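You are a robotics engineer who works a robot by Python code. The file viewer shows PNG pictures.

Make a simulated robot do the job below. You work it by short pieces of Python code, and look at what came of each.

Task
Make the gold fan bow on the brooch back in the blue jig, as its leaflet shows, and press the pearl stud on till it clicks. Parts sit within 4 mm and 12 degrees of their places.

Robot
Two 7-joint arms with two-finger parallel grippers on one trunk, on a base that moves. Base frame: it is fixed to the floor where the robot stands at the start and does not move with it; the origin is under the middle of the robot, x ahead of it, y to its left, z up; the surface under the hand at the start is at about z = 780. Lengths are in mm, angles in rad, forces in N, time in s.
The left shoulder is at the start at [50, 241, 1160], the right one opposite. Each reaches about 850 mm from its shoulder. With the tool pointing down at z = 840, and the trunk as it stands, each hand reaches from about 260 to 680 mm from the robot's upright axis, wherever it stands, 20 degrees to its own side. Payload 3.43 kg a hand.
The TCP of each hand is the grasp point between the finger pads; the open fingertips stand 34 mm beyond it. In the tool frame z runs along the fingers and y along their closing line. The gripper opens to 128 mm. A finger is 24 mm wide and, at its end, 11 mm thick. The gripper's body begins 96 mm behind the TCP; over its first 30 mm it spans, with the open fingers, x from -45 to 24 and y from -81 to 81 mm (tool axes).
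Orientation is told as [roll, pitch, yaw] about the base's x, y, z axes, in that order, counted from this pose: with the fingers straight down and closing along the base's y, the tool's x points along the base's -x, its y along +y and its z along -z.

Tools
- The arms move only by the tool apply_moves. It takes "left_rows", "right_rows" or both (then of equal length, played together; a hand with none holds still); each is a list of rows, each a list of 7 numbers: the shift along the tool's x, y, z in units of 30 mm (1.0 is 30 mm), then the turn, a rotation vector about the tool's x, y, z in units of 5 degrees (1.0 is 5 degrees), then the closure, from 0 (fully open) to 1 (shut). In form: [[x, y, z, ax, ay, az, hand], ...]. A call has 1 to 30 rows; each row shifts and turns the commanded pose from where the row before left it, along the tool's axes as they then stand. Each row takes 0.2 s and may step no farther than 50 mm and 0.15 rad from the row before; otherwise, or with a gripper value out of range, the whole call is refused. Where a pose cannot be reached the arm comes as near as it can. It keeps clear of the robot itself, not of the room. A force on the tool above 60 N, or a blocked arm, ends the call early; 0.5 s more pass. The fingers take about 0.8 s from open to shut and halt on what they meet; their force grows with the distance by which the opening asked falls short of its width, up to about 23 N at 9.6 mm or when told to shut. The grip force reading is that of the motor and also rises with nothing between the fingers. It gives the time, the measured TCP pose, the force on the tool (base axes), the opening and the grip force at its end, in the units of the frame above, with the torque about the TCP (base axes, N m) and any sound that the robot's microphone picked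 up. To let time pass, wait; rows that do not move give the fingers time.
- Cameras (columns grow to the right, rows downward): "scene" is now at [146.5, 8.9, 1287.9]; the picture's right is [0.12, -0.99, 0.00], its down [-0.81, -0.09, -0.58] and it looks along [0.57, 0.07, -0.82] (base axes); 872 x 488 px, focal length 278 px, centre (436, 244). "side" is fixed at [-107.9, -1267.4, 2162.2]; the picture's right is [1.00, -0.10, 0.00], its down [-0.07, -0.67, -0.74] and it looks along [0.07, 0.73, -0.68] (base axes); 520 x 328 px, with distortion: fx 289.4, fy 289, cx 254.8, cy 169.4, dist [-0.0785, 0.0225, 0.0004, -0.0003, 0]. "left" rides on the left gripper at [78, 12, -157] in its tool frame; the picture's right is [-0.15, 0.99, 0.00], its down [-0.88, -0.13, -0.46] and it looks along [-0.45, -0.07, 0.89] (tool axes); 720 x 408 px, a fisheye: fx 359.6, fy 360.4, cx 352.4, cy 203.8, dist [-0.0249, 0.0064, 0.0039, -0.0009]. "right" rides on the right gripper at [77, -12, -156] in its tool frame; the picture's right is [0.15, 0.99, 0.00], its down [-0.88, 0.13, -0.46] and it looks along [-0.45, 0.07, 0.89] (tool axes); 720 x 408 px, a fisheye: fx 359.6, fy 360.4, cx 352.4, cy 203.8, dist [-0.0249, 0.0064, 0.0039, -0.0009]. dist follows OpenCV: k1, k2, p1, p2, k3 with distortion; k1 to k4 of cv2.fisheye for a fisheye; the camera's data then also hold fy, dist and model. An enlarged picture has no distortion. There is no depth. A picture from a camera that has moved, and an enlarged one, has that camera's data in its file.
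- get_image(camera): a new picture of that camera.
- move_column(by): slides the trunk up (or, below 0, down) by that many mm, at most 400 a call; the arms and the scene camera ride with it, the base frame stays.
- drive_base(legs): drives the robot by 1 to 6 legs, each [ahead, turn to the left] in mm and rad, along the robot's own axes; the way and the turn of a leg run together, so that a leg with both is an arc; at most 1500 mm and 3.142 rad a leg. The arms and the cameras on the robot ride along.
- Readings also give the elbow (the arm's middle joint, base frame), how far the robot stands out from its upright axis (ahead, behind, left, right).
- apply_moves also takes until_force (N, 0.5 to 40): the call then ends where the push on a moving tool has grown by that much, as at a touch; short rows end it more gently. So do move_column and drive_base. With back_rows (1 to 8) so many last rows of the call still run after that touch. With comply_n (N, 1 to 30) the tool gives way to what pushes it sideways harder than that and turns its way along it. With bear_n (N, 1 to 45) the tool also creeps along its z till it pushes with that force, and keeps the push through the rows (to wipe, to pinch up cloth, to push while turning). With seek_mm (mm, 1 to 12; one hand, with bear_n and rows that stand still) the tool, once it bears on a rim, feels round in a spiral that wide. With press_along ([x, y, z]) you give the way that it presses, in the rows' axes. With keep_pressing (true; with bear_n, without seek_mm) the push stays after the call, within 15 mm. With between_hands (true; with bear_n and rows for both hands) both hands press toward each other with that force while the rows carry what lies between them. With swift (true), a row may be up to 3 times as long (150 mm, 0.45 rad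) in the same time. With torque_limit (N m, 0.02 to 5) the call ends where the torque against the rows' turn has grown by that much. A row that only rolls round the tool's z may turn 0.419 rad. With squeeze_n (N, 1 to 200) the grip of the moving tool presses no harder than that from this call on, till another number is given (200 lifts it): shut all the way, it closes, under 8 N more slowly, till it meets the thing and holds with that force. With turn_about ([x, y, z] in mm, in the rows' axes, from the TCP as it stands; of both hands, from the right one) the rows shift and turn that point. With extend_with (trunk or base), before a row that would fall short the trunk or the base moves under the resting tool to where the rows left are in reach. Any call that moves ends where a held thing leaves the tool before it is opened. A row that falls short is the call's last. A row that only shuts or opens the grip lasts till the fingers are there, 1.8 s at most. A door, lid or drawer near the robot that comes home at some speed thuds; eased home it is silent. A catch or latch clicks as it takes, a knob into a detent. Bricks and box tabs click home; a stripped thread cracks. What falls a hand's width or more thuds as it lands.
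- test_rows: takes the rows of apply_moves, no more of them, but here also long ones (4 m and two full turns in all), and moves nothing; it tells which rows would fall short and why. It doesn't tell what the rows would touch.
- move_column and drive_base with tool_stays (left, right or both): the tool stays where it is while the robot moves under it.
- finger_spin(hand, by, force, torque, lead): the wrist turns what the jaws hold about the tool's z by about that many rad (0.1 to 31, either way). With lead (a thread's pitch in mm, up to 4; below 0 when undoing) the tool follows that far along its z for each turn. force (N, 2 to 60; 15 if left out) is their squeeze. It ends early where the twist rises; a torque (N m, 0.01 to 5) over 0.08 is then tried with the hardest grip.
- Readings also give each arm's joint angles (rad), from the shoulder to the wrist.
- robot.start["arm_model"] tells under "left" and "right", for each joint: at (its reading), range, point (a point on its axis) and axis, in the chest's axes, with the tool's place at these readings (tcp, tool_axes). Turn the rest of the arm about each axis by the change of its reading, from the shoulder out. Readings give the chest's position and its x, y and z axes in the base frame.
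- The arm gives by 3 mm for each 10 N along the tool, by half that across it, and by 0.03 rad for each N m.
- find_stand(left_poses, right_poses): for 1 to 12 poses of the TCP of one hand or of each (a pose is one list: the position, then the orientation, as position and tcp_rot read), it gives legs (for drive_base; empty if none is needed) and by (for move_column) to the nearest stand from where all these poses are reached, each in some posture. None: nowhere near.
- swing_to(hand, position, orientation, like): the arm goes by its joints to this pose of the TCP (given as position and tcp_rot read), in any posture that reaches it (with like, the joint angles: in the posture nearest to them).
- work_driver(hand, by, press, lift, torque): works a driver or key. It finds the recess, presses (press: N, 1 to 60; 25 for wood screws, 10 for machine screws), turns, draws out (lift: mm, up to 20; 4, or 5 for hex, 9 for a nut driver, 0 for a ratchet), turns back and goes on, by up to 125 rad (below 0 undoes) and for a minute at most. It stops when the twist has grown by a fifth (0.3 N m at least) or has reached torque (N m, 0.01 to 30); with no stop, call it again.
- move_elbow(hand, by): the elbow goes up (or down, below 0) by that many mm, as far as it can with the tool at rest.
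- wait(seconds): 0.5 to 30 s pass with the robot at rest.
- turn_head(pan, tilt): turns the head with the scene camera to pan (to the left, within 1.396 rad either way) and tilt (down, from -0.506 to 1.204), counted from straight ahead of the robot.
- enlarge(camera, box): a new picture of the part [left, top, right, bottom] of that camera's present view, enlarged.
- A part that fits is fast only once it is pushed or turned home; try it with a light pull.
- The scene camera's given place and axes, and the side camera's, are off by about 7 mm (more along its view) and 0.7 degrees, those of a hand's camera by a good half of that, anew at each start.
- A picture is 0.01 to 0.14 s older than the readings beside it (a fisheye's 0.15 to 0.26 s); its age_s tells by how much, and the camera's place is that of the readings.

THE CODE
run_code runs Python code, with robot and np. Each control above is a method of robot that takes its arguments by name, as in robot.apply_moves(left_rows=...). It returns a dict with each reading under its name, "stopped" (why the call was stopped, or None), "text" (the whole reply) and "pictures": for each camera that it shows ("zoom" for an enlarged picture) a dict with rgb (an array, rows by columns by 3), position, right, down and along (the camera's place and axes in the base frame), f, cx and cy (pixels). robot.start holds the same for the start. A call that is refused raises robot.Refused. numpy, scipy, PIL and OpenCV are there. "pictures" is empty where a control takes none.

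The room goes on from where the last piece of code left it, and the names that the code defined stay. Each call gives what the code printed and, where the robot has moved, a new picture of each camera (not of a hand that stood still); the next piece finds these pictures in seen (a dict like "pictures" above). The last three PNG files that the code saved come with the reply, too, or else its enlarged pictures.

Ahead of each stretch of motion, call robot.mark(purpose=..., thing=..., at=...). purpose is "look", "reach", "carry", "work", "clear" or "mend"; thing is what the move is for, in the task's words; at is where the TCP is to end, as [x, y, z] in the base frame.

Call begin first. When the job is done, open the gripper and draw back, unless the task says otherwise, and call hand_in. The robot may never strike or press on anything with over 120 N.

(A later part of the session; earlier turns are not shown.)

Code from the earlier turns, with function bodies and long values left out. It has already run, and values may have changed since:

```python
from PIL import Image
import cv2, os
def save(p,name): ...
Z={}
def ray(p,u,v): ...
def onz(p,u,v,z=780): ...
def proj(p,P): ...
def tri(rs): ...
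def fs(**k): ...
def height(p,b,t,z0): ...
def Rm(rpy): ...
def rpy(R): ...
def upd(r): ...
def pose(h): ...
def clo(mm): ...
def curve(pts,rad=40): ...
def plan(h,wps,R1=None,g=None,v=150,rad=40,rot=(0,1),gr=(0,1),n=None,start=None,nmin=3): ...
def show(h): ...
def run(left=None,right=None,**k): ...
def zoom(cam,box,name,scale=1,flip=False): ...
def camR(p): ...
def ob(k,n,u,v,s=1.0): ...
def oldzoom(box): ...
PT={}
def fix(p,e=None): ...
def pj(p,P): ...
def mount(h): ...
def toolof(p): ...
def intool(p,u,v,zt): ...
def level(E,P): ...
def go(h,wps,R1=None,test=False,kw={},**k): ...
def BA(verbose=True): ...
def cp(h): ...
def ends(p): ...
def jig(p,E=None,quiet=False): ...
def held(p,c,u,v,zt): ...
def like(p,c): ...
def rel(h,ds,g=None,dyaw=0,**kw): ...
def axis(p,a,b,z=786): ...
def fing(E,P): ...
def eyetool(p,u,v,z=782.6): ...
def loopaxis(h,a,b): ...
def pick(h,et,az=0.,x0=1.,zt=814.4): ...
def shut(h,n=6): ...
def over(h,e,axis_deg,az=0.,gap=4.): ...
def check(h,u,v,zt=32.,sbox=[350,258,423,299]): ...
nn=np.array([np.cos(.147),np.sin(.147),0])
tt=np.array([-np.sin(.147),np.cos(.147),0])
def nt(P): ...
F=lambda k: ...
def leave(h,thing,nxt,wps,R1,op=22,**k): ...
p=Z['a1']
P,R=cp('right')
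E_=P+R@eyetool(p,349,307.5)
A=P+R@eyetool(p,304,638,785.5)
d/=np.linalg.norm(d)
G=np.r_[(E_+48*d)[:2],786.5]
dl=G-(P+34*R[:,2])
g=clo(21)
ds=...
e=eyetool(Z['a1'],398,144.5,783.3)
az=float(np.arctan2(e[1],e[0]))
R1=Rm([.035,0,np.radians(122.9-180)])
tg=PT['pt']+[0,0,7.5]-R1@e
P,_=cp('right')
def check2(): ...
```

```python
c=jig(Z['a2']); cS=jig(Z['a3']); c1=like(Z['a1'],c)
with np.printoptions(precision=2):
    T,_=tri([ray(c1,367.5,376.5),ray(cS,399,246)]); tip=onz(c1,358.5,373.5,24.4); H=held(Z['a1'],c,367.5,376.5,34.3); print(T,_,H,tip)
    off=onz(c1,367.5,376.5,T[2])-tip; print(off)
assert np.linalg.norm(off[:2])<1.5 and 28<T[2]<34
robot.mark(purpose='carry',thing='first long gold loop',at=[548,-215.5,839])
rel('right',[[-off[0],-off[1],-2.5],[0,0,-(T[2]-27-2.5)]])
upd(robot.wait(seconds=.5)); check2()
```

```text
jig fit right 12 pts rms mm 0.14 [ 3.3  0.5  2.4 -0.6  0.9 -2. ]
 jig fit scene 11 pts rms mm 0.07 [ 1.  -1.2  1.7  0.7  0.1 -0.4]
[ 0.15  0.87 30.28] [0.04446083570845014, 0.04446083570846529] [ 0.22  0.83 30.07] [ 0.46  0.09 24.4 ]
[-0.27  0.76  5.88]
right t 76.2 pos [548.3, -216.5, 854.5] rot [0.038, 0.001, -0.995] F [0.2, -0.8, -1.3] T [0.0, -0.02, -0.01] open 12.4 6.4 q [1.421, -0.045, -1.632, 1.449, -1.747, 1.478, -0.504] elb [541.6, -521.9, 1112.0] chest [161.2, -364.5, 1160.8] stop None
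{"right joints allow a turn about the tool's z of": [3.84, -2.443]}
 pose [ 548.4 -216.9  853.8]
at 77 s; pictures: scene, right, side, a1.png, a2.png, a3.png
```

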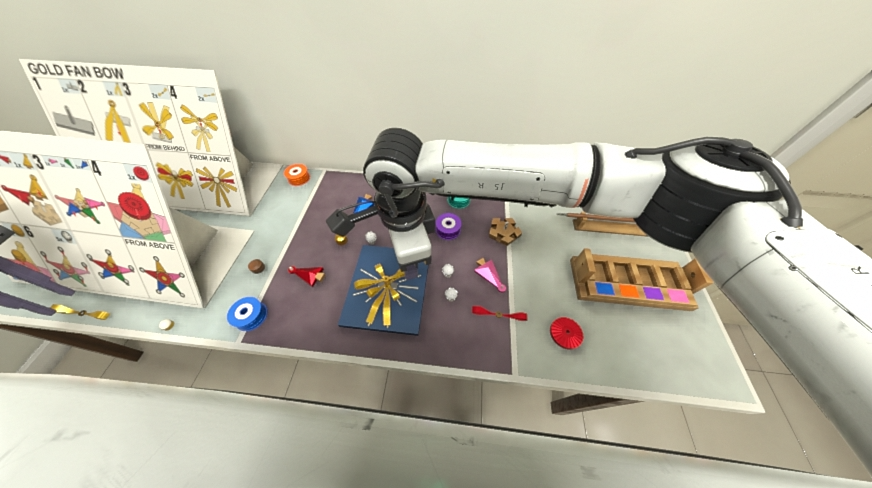

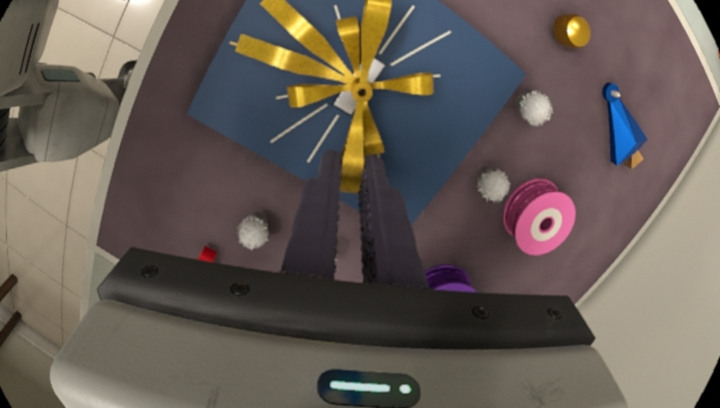

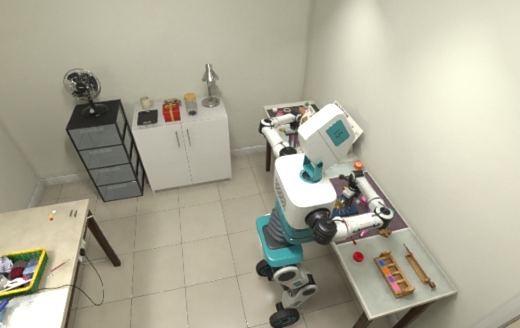

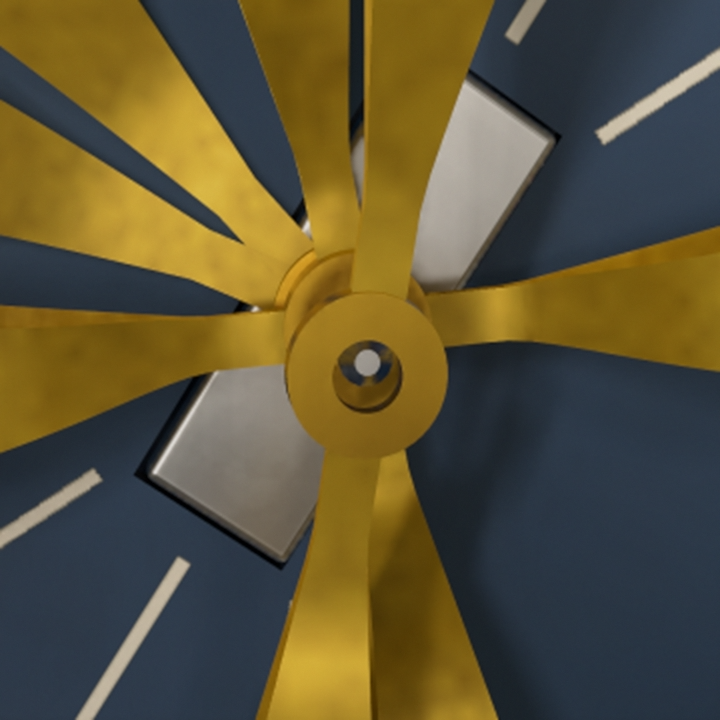

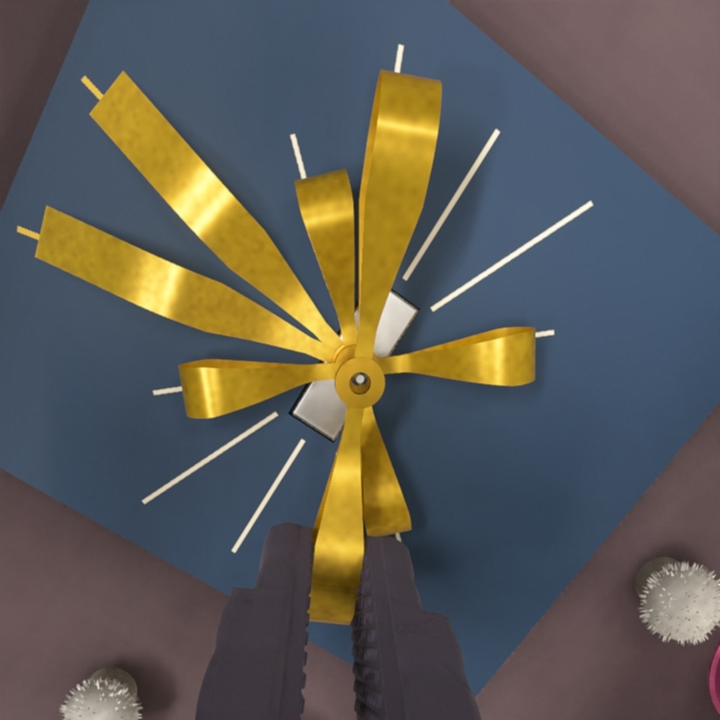

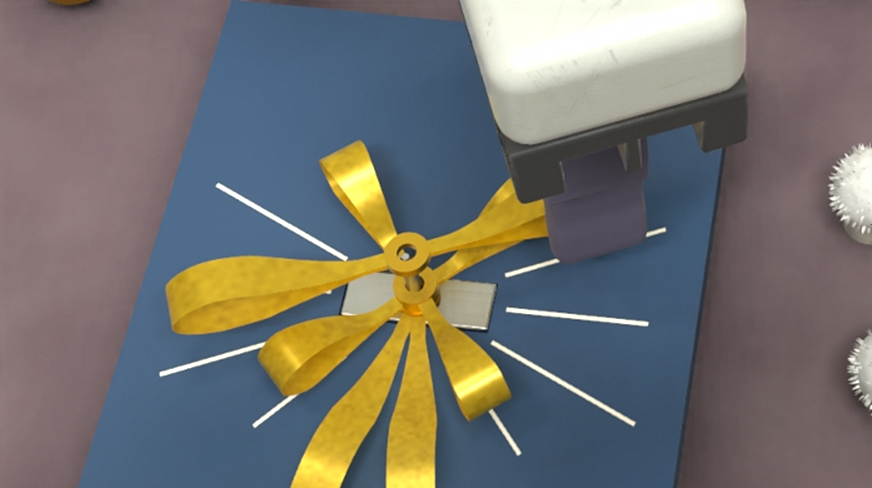

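```python
c=jig(Z['a2']); c1=like(Z['a1'],c); off=onz(c1,367.5,376.5,27.2)-onz(c1,367,362.5,24.4); print(off.round(2).tolist())
rel('right',[[-.7*off[0],-.7*off[1],-.6],[0,0,-1.7],[0,0,-2],[0,0,-3.5],[0,0,-3.5]],until_force=2.5)
upd(robot.wait(seconds=.5)); check2()
```

```text
jig fit right 12 pts rms mm 0.09 [ 2.4  0.7  2.  -0.2  2.6 -1. ]
[0.25, -0.48, 2.8]
right t 78.1 pos [548.3, -215.6, 841.4] rot [0.038, 0.001, -0.995] F [0.9, 0.5, 0.2] T [-0.02, 0.03, -0.01] open 12.4 6.2 q [1.401, -0.049, -1.649, 1.442, -1.761, 1.461, -0.504] elb [541.0, -521.5, 1107.2] chest [161.2, -364.5, 1160.8] stop None
{"right joints allow a turn about the tool's z of": [3.84, -2.443]}
 pose [ 548.2 -216.   841.4]
at 79 s; pictures: scene, right, side, a1.png, a2.png, a3.png
```

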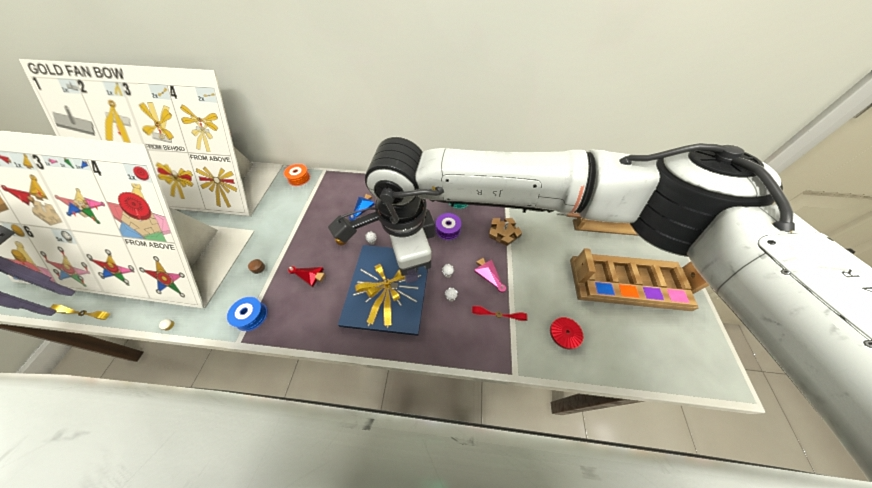

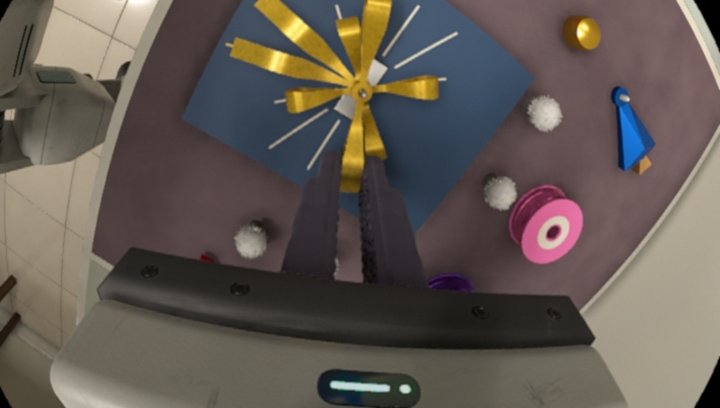

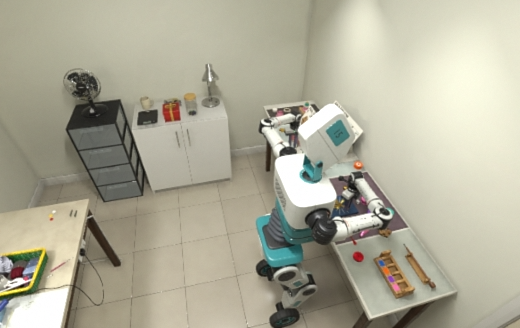

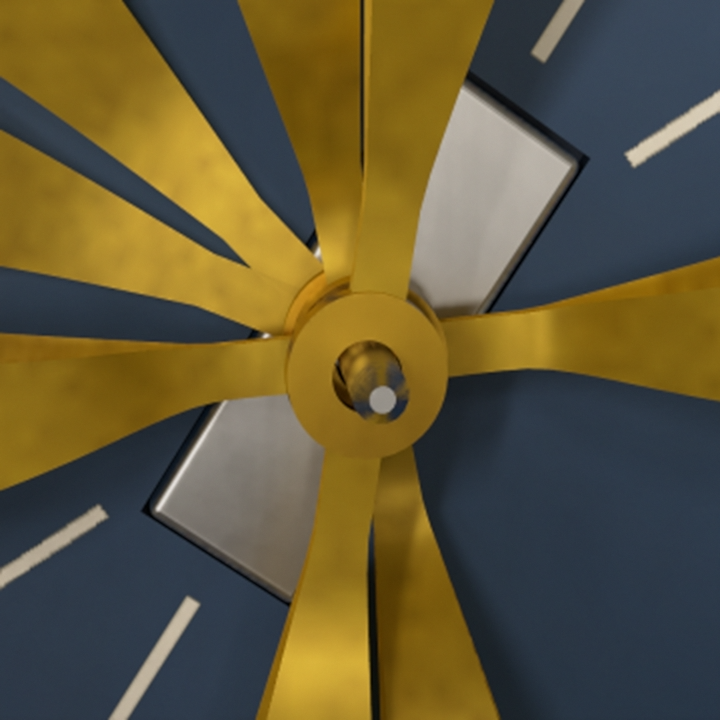

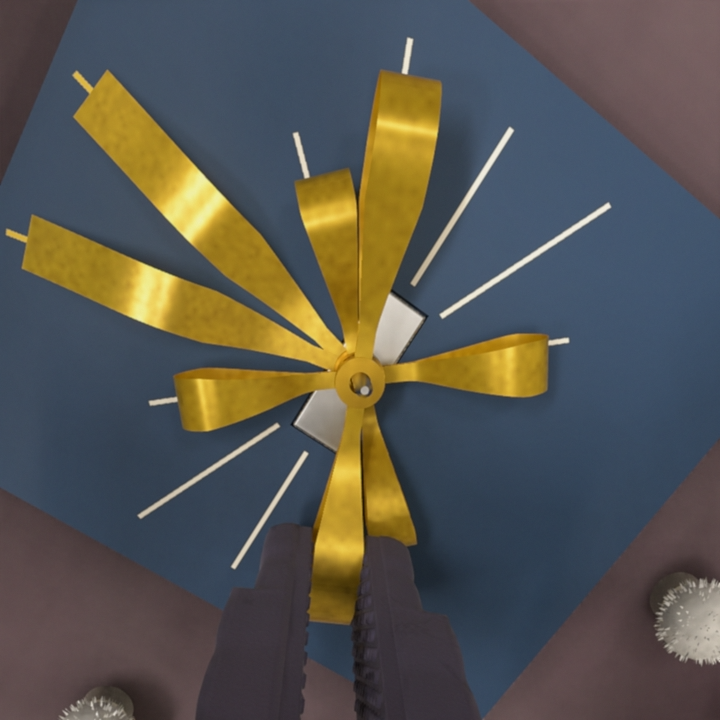

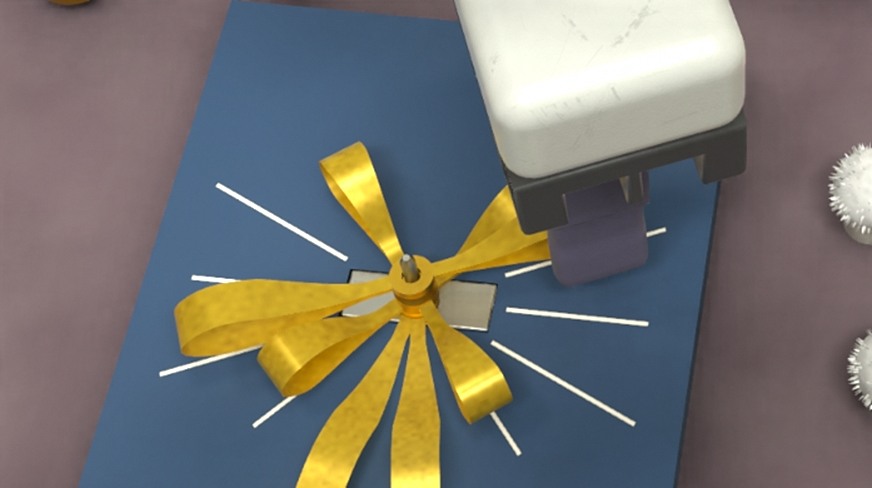

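```python
P,_=cp('right'); robot.mark(purpose='clear',thing='first long gold loop',at=[526,-425,945])
run(right=[[0,0,0,0,0,0,clo(22)]])
zoom('left',[305,105,395,195],'a2')
Pl,Rl=cp('left'); et=eyetool(Z['a2'],410,423.5); az=loopaxis('left',(341,71),(367,234)); print(et,np.degrees(az),Pl+Rl@et)
tl=np.r_[(Pl+Rl@(et-[1,0,0]))[:2],829]
b=plan('right',[[P[0],P[1],895],[526,-425,945]],Rm([0,0,-1.47]),rad=28,rot=(.15,1),n=11,start=cp('right'))
a=plan('left',[tl],Rm([0,0,rpy(Rl)[2]-az]),n=11,start=(Pl,Rl))
print(robot.test_rows(left_rows=a,right_rows=b)['text'])
robot.mark(purpose='reach',thing='second long gold loop',at=tl.tolist())
run(left=a,right=b); upd(robot.wait(seconds=.5))
zoom('left',[305,120,395,210],'a1'); zoom('scene',[335,255,440,335],'a3')
```

```text
right t 79.2 pos [548.5, -215.4, 841.7] rot [0.036, -0.004, -0.995] F [-1.0, -0.4, 0.2] T [-0.03, -0.01, 0.0] open 22.0 0.1 q [1.405, -0.052, -1.649, 1.436, -1.761, 1.464, -0.504] elb [540.9, -517.9, 1109.2] chest [161.3, -364.6, 1160.8] stop None
{'left_mean force': [-0.05, 0.03, 0.13], 'right_mean force': [-0.34, -0.05, 0.01], "right joints allow a turn about the tool's z of": [3.84, -2.443]}
[-0.6  3.5 75.9] -0.12345480029394079 [322.5 375.2 782.6]
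every row is in reach
left t 82.5 pos [323.9, 376.6, 829.1] rot [-0.002, -0.003, 1.665] F [-0.1, 0.7, -0.9] T [-0.02, 0.03, 0.03] open 25.8 0.1 q [1.637, 1.731, -1.948, 1.223, -1.473, 1.267, -2.133] elb [107.9, 183.7, 1150.7] chest [161.2, -364.5, 1160.8] stop None
right t 82.5 pos [524.7, -425.6, 944.5] rot [-0.002, -0.002, -1.469] F [0.6, -0.1, 0.5] T [0.0, -0.03, -0.03] open 22.0 0.1 q [1.539, 0.625, -1.468, 2.133, -1.545, 1.658, -0.03] elb [528.1, -723.8, 1153.7] chest [161.2, -364.5, 1160.8] stop None
{"left joints allow a turn about the tool's z of": [0.873, -5.061], "right joints allow a turn about the tool's z of": [2.967, -2.967]}
at 83 s; pictures: scene, right, left, side, a2.png, a1.png, a3.png
```

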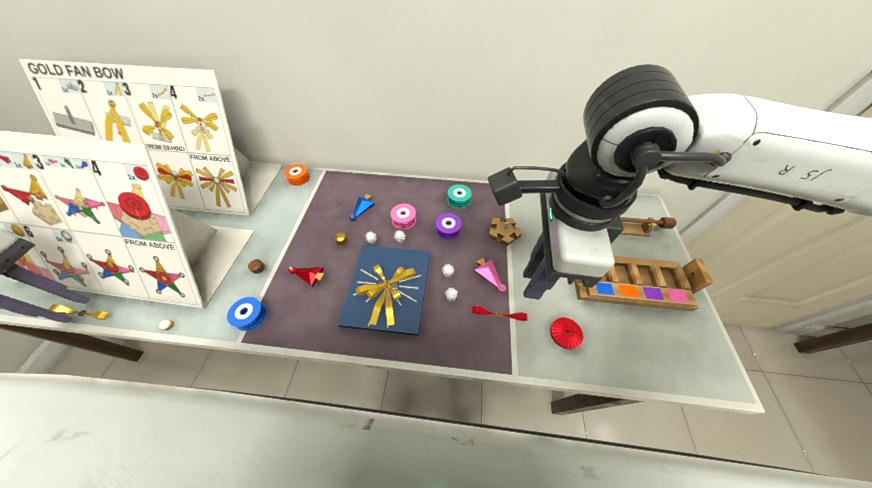

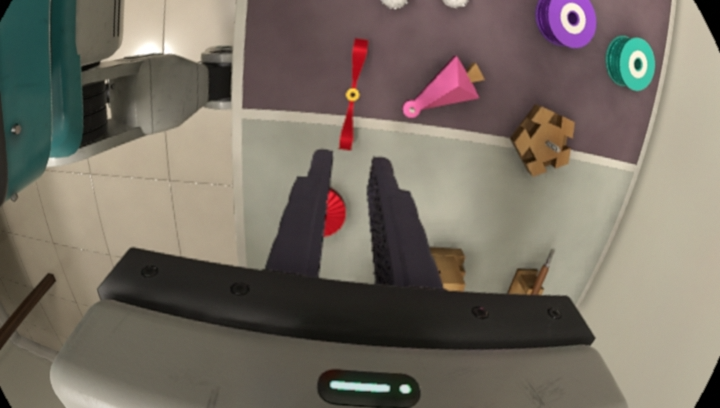

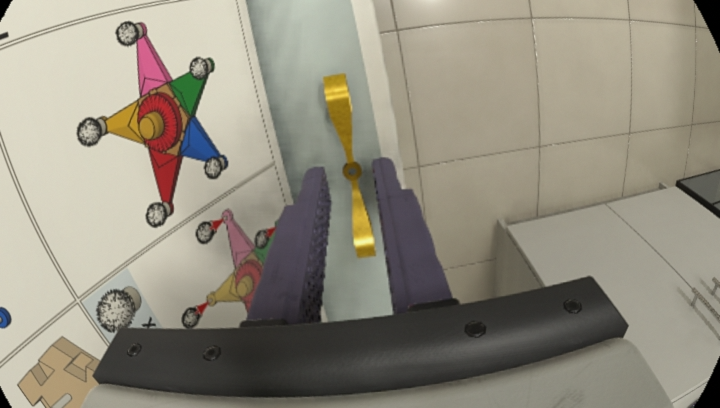

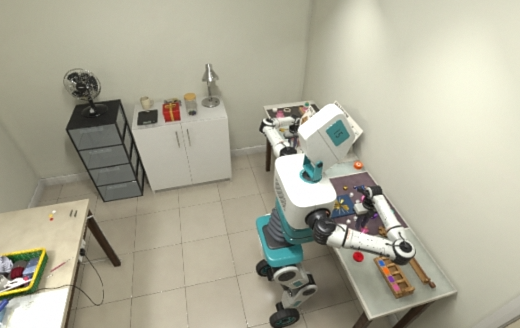

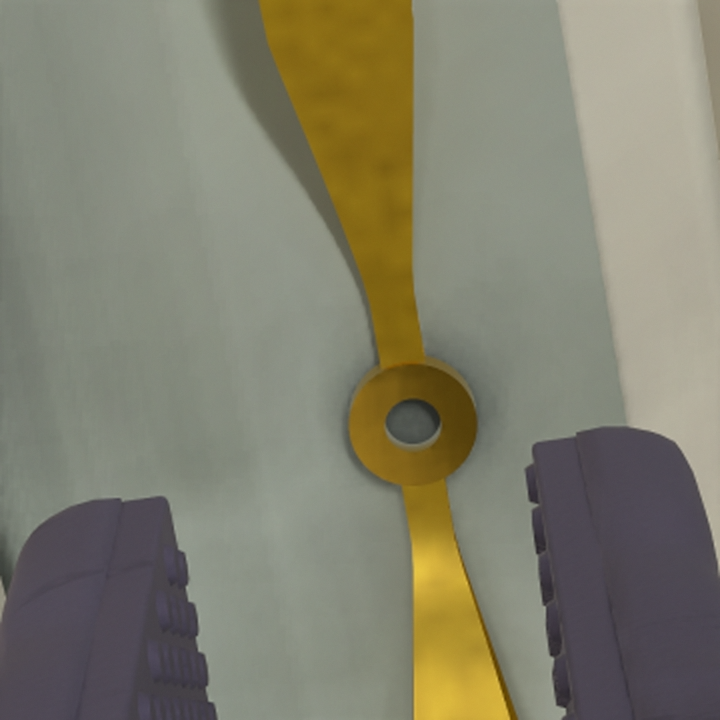

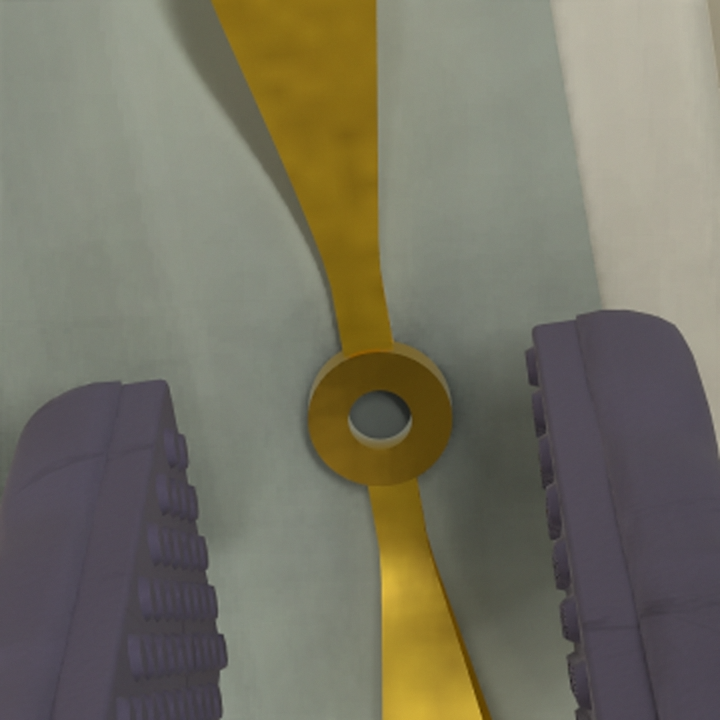

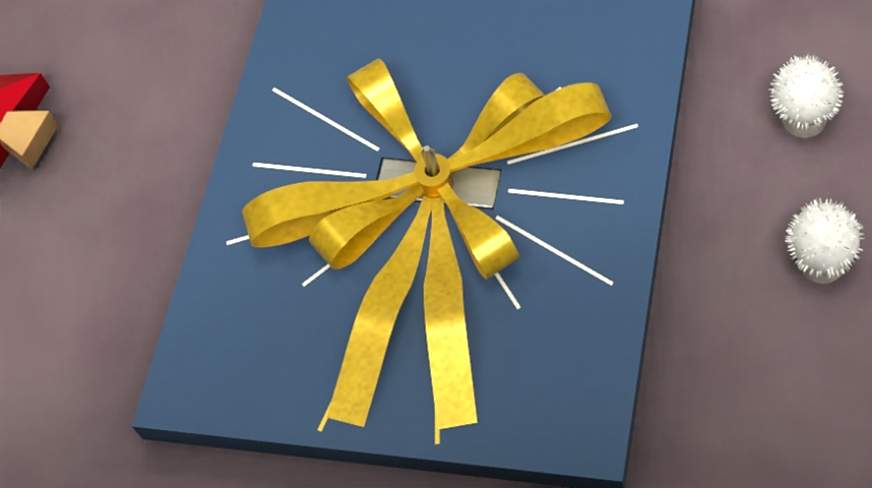

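```python
def top(p,name,z=8,c=None):
    c=c or jig(p,quiet=True); S=4.5; N=900
    jj,ii=np.meshgrid(np.arange(N),np.arange(N)); a=(N/2-ii)/S; b=(N/2-jj)/S
    X=a[...,None]*nn+b[...,None]*tt+[0,0,z]-c['position']; zz=X@c['along']
    u=(c['cx']+c['f']*(X@c['right'])/zz-.5).astype(np.float32); v=(c['cy']+c['f']*(X@c['down'])/zz-.5).astype(np.float32)
    im=cv2.remap(np.asarray(p['rgb']).astype(np.uint8),u,v,cv2.INTER_CUBIC)
    for an in (0,24.5,-24.5,49,-49,78,102):
        d=np.array([np.cos(np.radians(an)),np.sin(np.radians(an))])*90*S
        cv2.line(im,tuple(int(x) for x in (N/2-d*(abs(an)<60))),tuple(int(x) for x in (N/2+d)),(0,255,255),1,cv2.LINE_AA)
    Image.fromarray(im).save(name+'.png'); return c
def ang(c,a,b,z):
    d=onz(c,*b,z)-onz(c,*a,z); return round(float(np.degrees(np.arctan2(d[1],d[0]))%180),1)
c=top(Z['a3'],'t1',10)
print('long1',ang(c,(247,222),(604,100),13),'short1',ang(c,(322,251),(433,175),7),'short2',ang(c,(364,70),(502,265),11))
et=eyetool(Z['a1'],380,419); az=loopaxis('left',(333,75),(366,256)); print(et,np.degrees(az))
robot.mark(purpose='reach',thing='second long gold loop',at=[323,376,815])
pick('left',et,az); shut('left')
zoom('left',[320,145,380,205],'a2'); zoom('scene',[335,255,440,335],'a3')
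```

```text
long1 126.4 short1 144.2 short2 51.1
[ 0.7  0.9 46.6] -0.9463363449491893
left t 85.9 pos [320.7, 376.4, 813.5] rot [-0.003, -0.002, 1.68] F [-0.3, 0.3, 0.8] T [0.02, -0.01, 0.01] open 25.8 0.1 q [1.609, 1.714, -1.99, 1.203, -1.435, 1.21, -2.129] elb [112.8, 185.5, 1153.1] chest [161.2, -364.5, 1160.8] stop None
{"left joints allow a turn about the tool's z of": [0.873, -5.061], 'a touch in row 11; it went on from row 13': ''}
[321.4 376.  813.8]
left t 87.5 pos [320.7, 376.4, 813.6] rot [-0.003, -0.002, 1.68] F [0.0, 0.2, -0.1] T [0.01, 0.02, -0.01] open 10.6 10.2 q [1.609, 1.714, -1.988, 1.203, -1.435, 1.21, -2.129] elb [112.8, 185.5, 1153.1] chest [161.2, -364.5, 1160.8] stop None
{'left_mean force': [-0.02, -0.19, 0.16], 'right_mean force': [-0.02, -0.14, -0.25], "left joints allow a turn about the tool's z of": [0.873, -5.061]}
at 88 s; pictures: scene, left, side, t1.png, a2.png, a3.png
```

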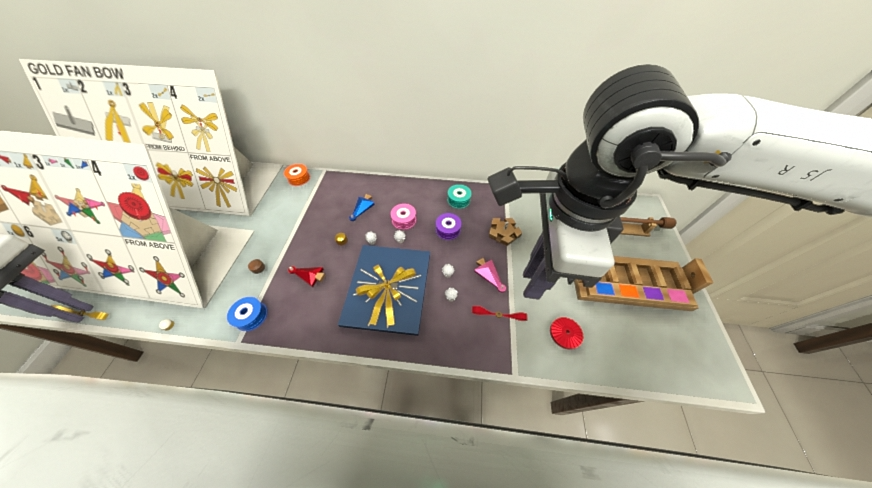

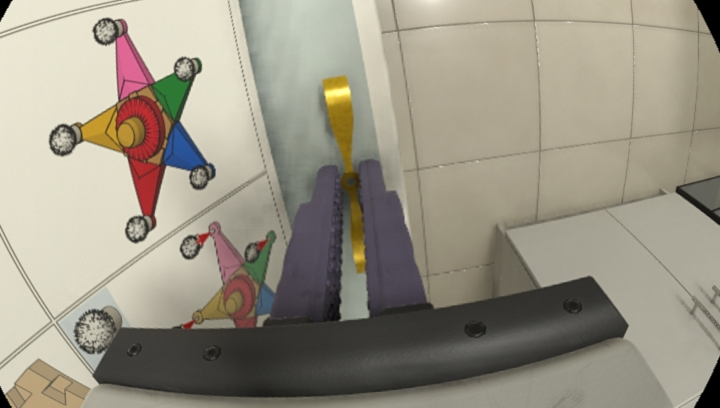

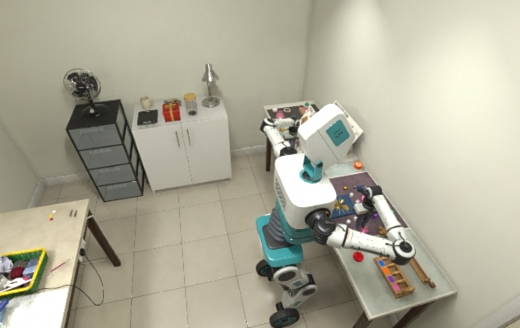

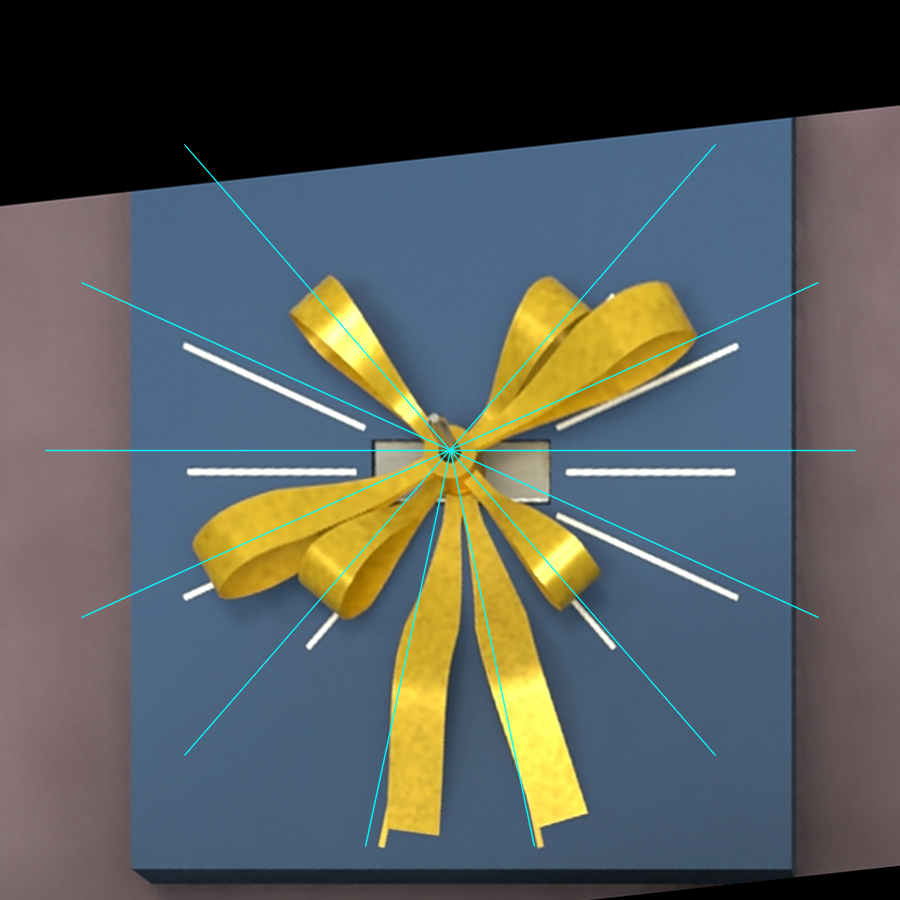

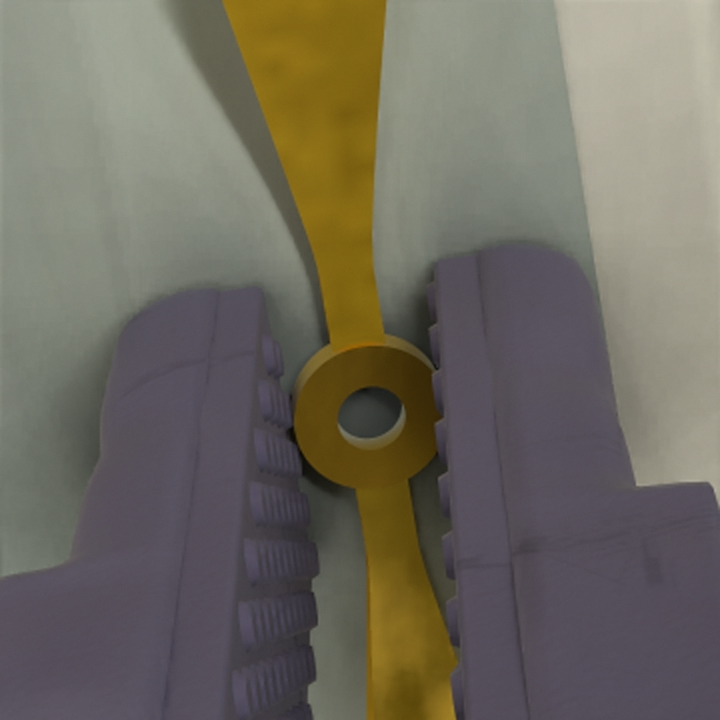

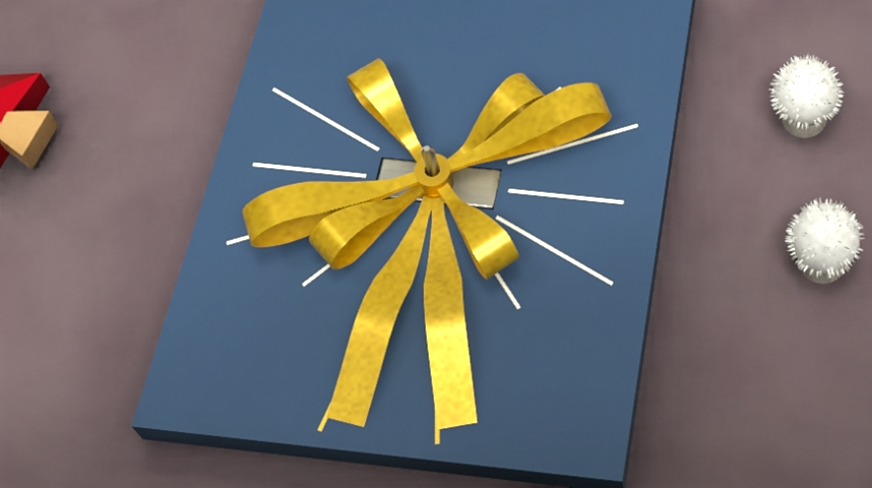

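```python
e=intool(Z['a2'],371,417.5,31.8); az=loopaxis('left',(335,77),(350.5,181.5)); print(e,np.degrees(az))
tg,R1=over('left',e,76.0,az,gap=4)
robot.mark(purpose='carry',thing='second long gold loop',at=tg.tolist())
P,_=cp('left')
go('left',[[P[0]-3,P[1],886],[338,95,888],[tg[0],tg[1],884],tg],R1,v=165,rad=[35,100,22],rot=(.45,.9),test=True)
c=check('left',371,417.5,31.8)
```

```text
[ 0.4  0.2 31.8] 0.9308670784606876
21 every row is in reach
left t 92.1 pos [524.6, -173.4, 855.7] rot [0.003, 0.006, 1.348] F [-0.8, -0.1, 0.2] T [0.01, 0.0, 0.03] open 10.5 10.1 q [1.536, 0.686, -1.77, 2.019, -1.686, 1.381, -0.585] elb [403.9, 96.4, 1150.4] chest [162.0, -364.0, 1161.1] stop None
{"left joints allow a turn about the tool's z of": [2.443, -3.665]}
 cam pose [ 524.9 -173.8  855.3] [0.0031, 0.0065, 1.3479]
 jig fit left 7 pts rms mm 0.09 [-3.7 -0.5  2.9 -0.7  1.6 -1.7]
eyelet in jig [ 2.85  0.46 29.8 ] tip px [402.68 372.76]
at 93 s; pictures: scene, left, side, a1.png, a2.png, a3.png
```

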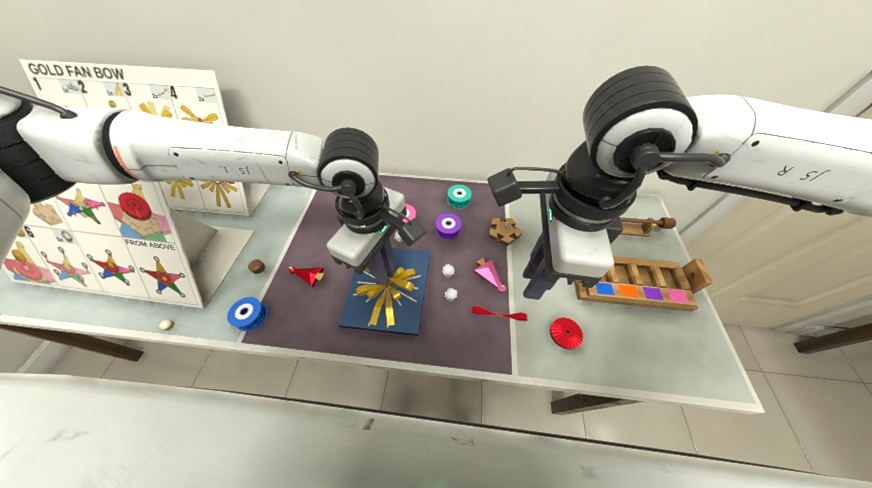

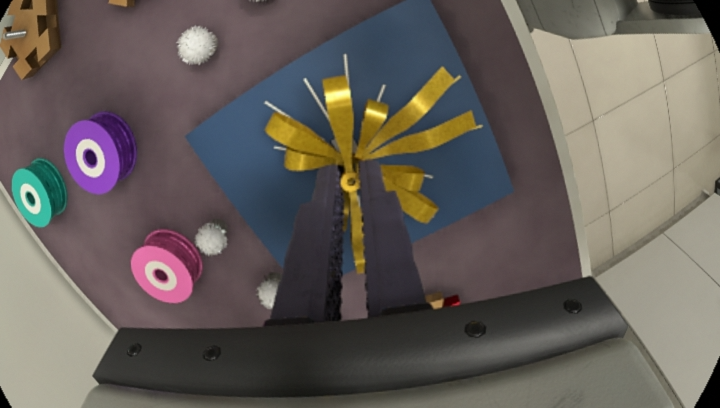

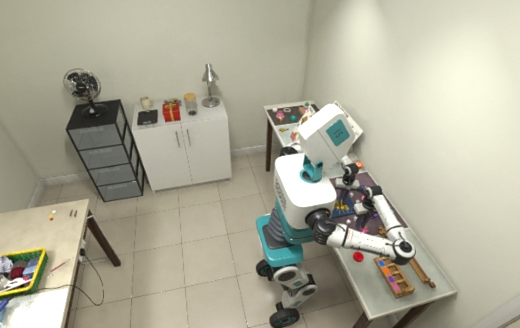

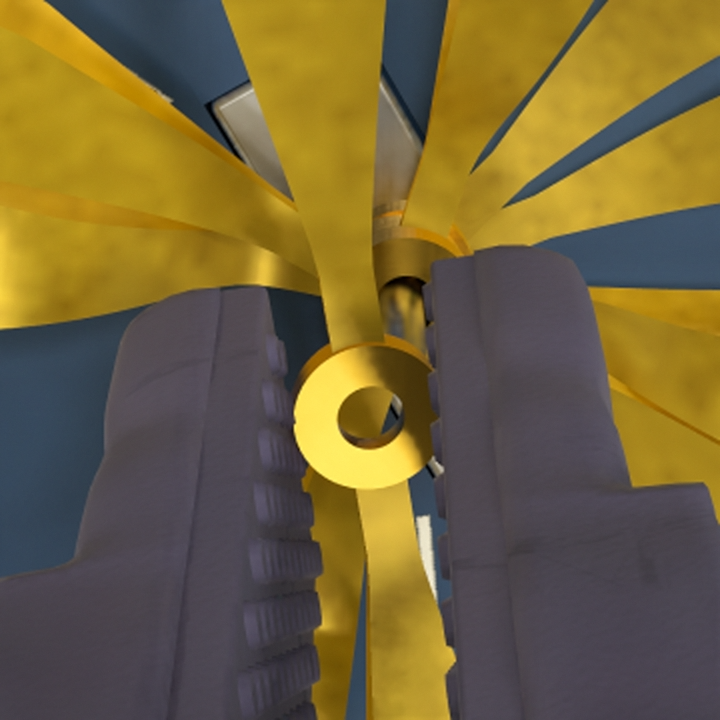

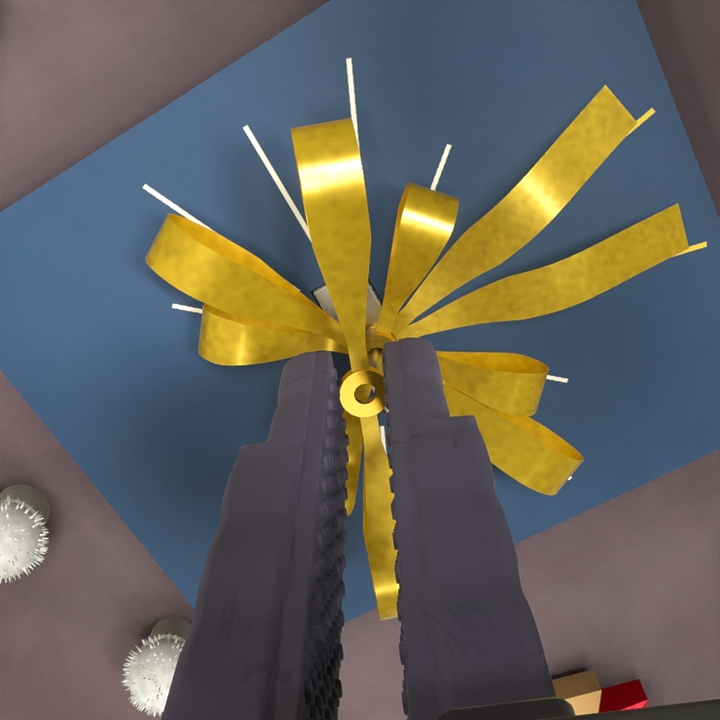

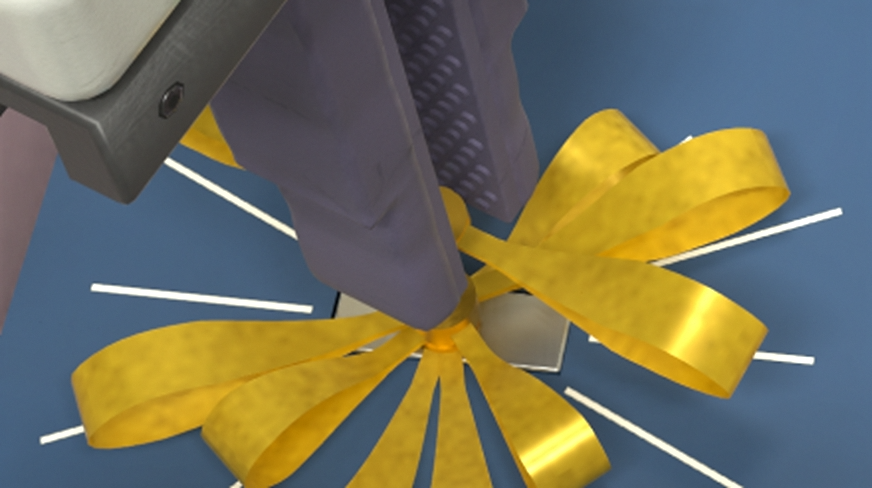

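```python
robot.mark(purpose='carry',thing='second long gold loop',at=[522,-174.7,841])
rel('left',[[-2.6,-.8,-1.2],[0,0,-1.8]])
c=check('left',371,417.5,31.8)
```

```text
left t 93.3 pos [523.0, -173.6, 853.2] rot [0.001, 0.006, 1.348] F [-0.4, 0.5, -0.4] T [-0.01, 0.02, -0.01] open 10.5 10.2 q [1.531, 0.691, -1.773, 2.028, -1.696, 1.377, -0.578] elb [400.2, 94.8, 1146.1] chest [161.9, -364.1, 1161.1] stop None
{"left joints allow a turn about the tool's z of": [2.443, -3.665]}
 pose [ 523.5 -174.1  852.1]
 jig fit left 7 pts rms mm 0.11 [-2.   0.4  1.7 -0.4  1.7 -2.7]
eyelet in jig [ 0.46  0.48 27.06] tip px [374.37 396.42]
at 94 s; pictures: scene, side, a1.png, a2.png, a3.png
```

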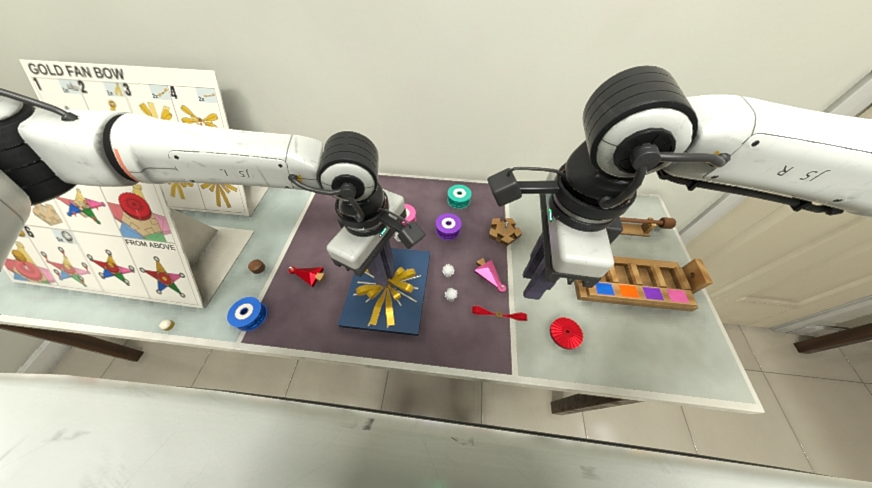

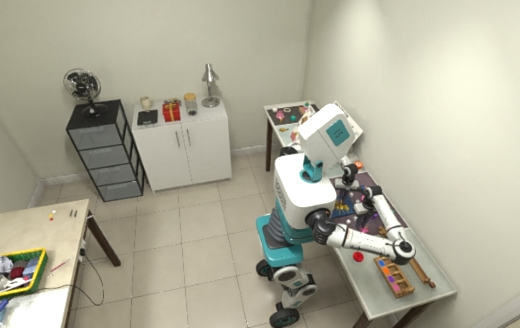

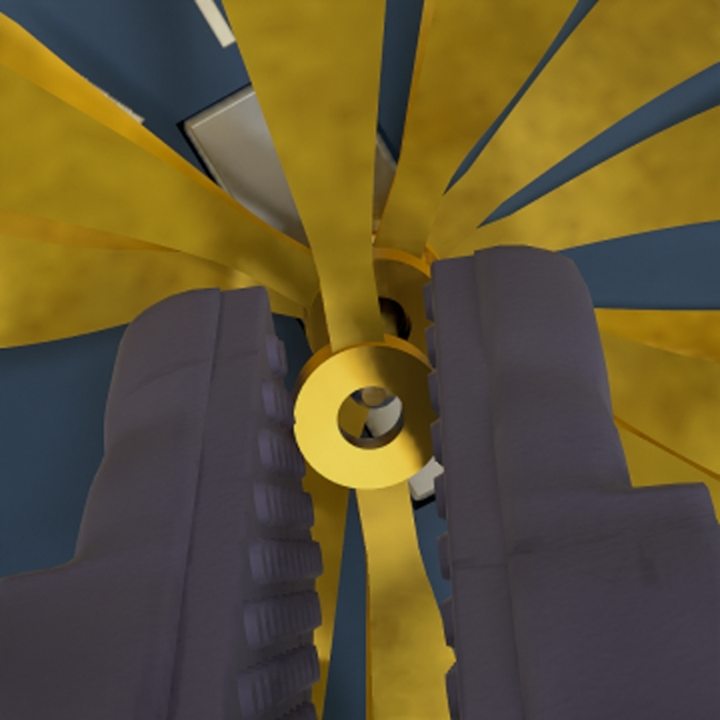

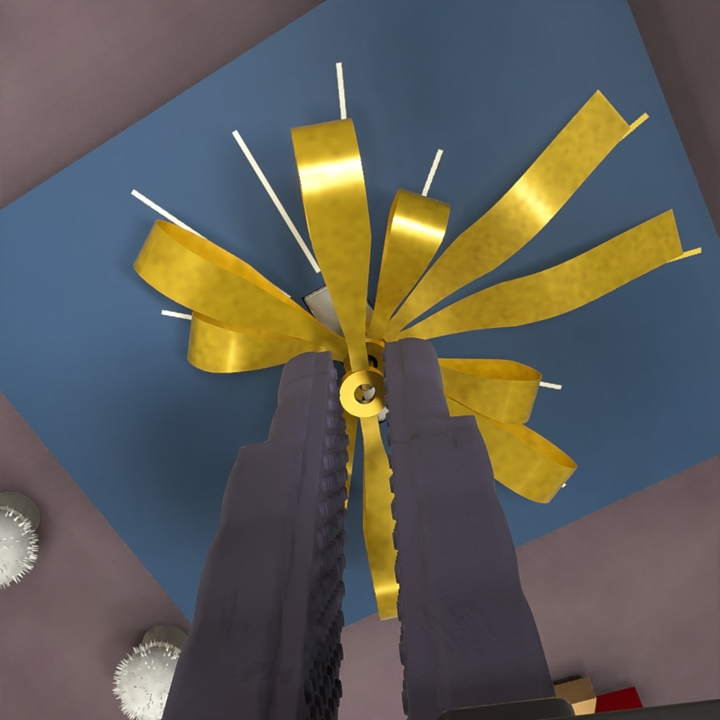

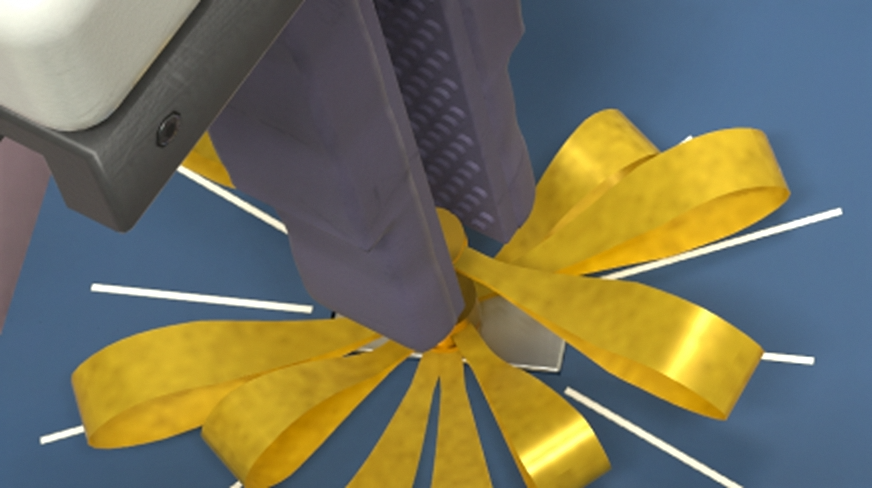

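```python
rel('left',[[-.35,-.45,-.6],[0,0,-1.7],[0,0,-2],[0,0,-3],[0,0,-2.4]],until_force=2.5)
upd(robot.wait(seconds=.5))
zoom('left',[320,145,380,205],'a1'); zoom('scene',[350,258,423,299],'a3'); zoom('scene',[140,308,200,342],'pearl1')
```

```text
left t 95.1 pos [523.3, -173.4, 843.4] rot [0.001, 0.006, 1.348] F [0.1, -0.3, 0.5] T [-0.01, 0.01, -0.03] open 10.5 10.0 q [1.513, 0.684, -1.784, 2.019, -1.717, 1.363, -0.578] elb [405.0, 94.2, 1142.9] chest [162.0, -364.0, 1161.0] stop None
{"left joints allow a turn about the tool's z of": [2.443, -3.665]}
 pose [ 522.9 -174.2  843.2]
at 96 s; pictures: scene, left, side, a1.png, a3.png, pearl1.png
```

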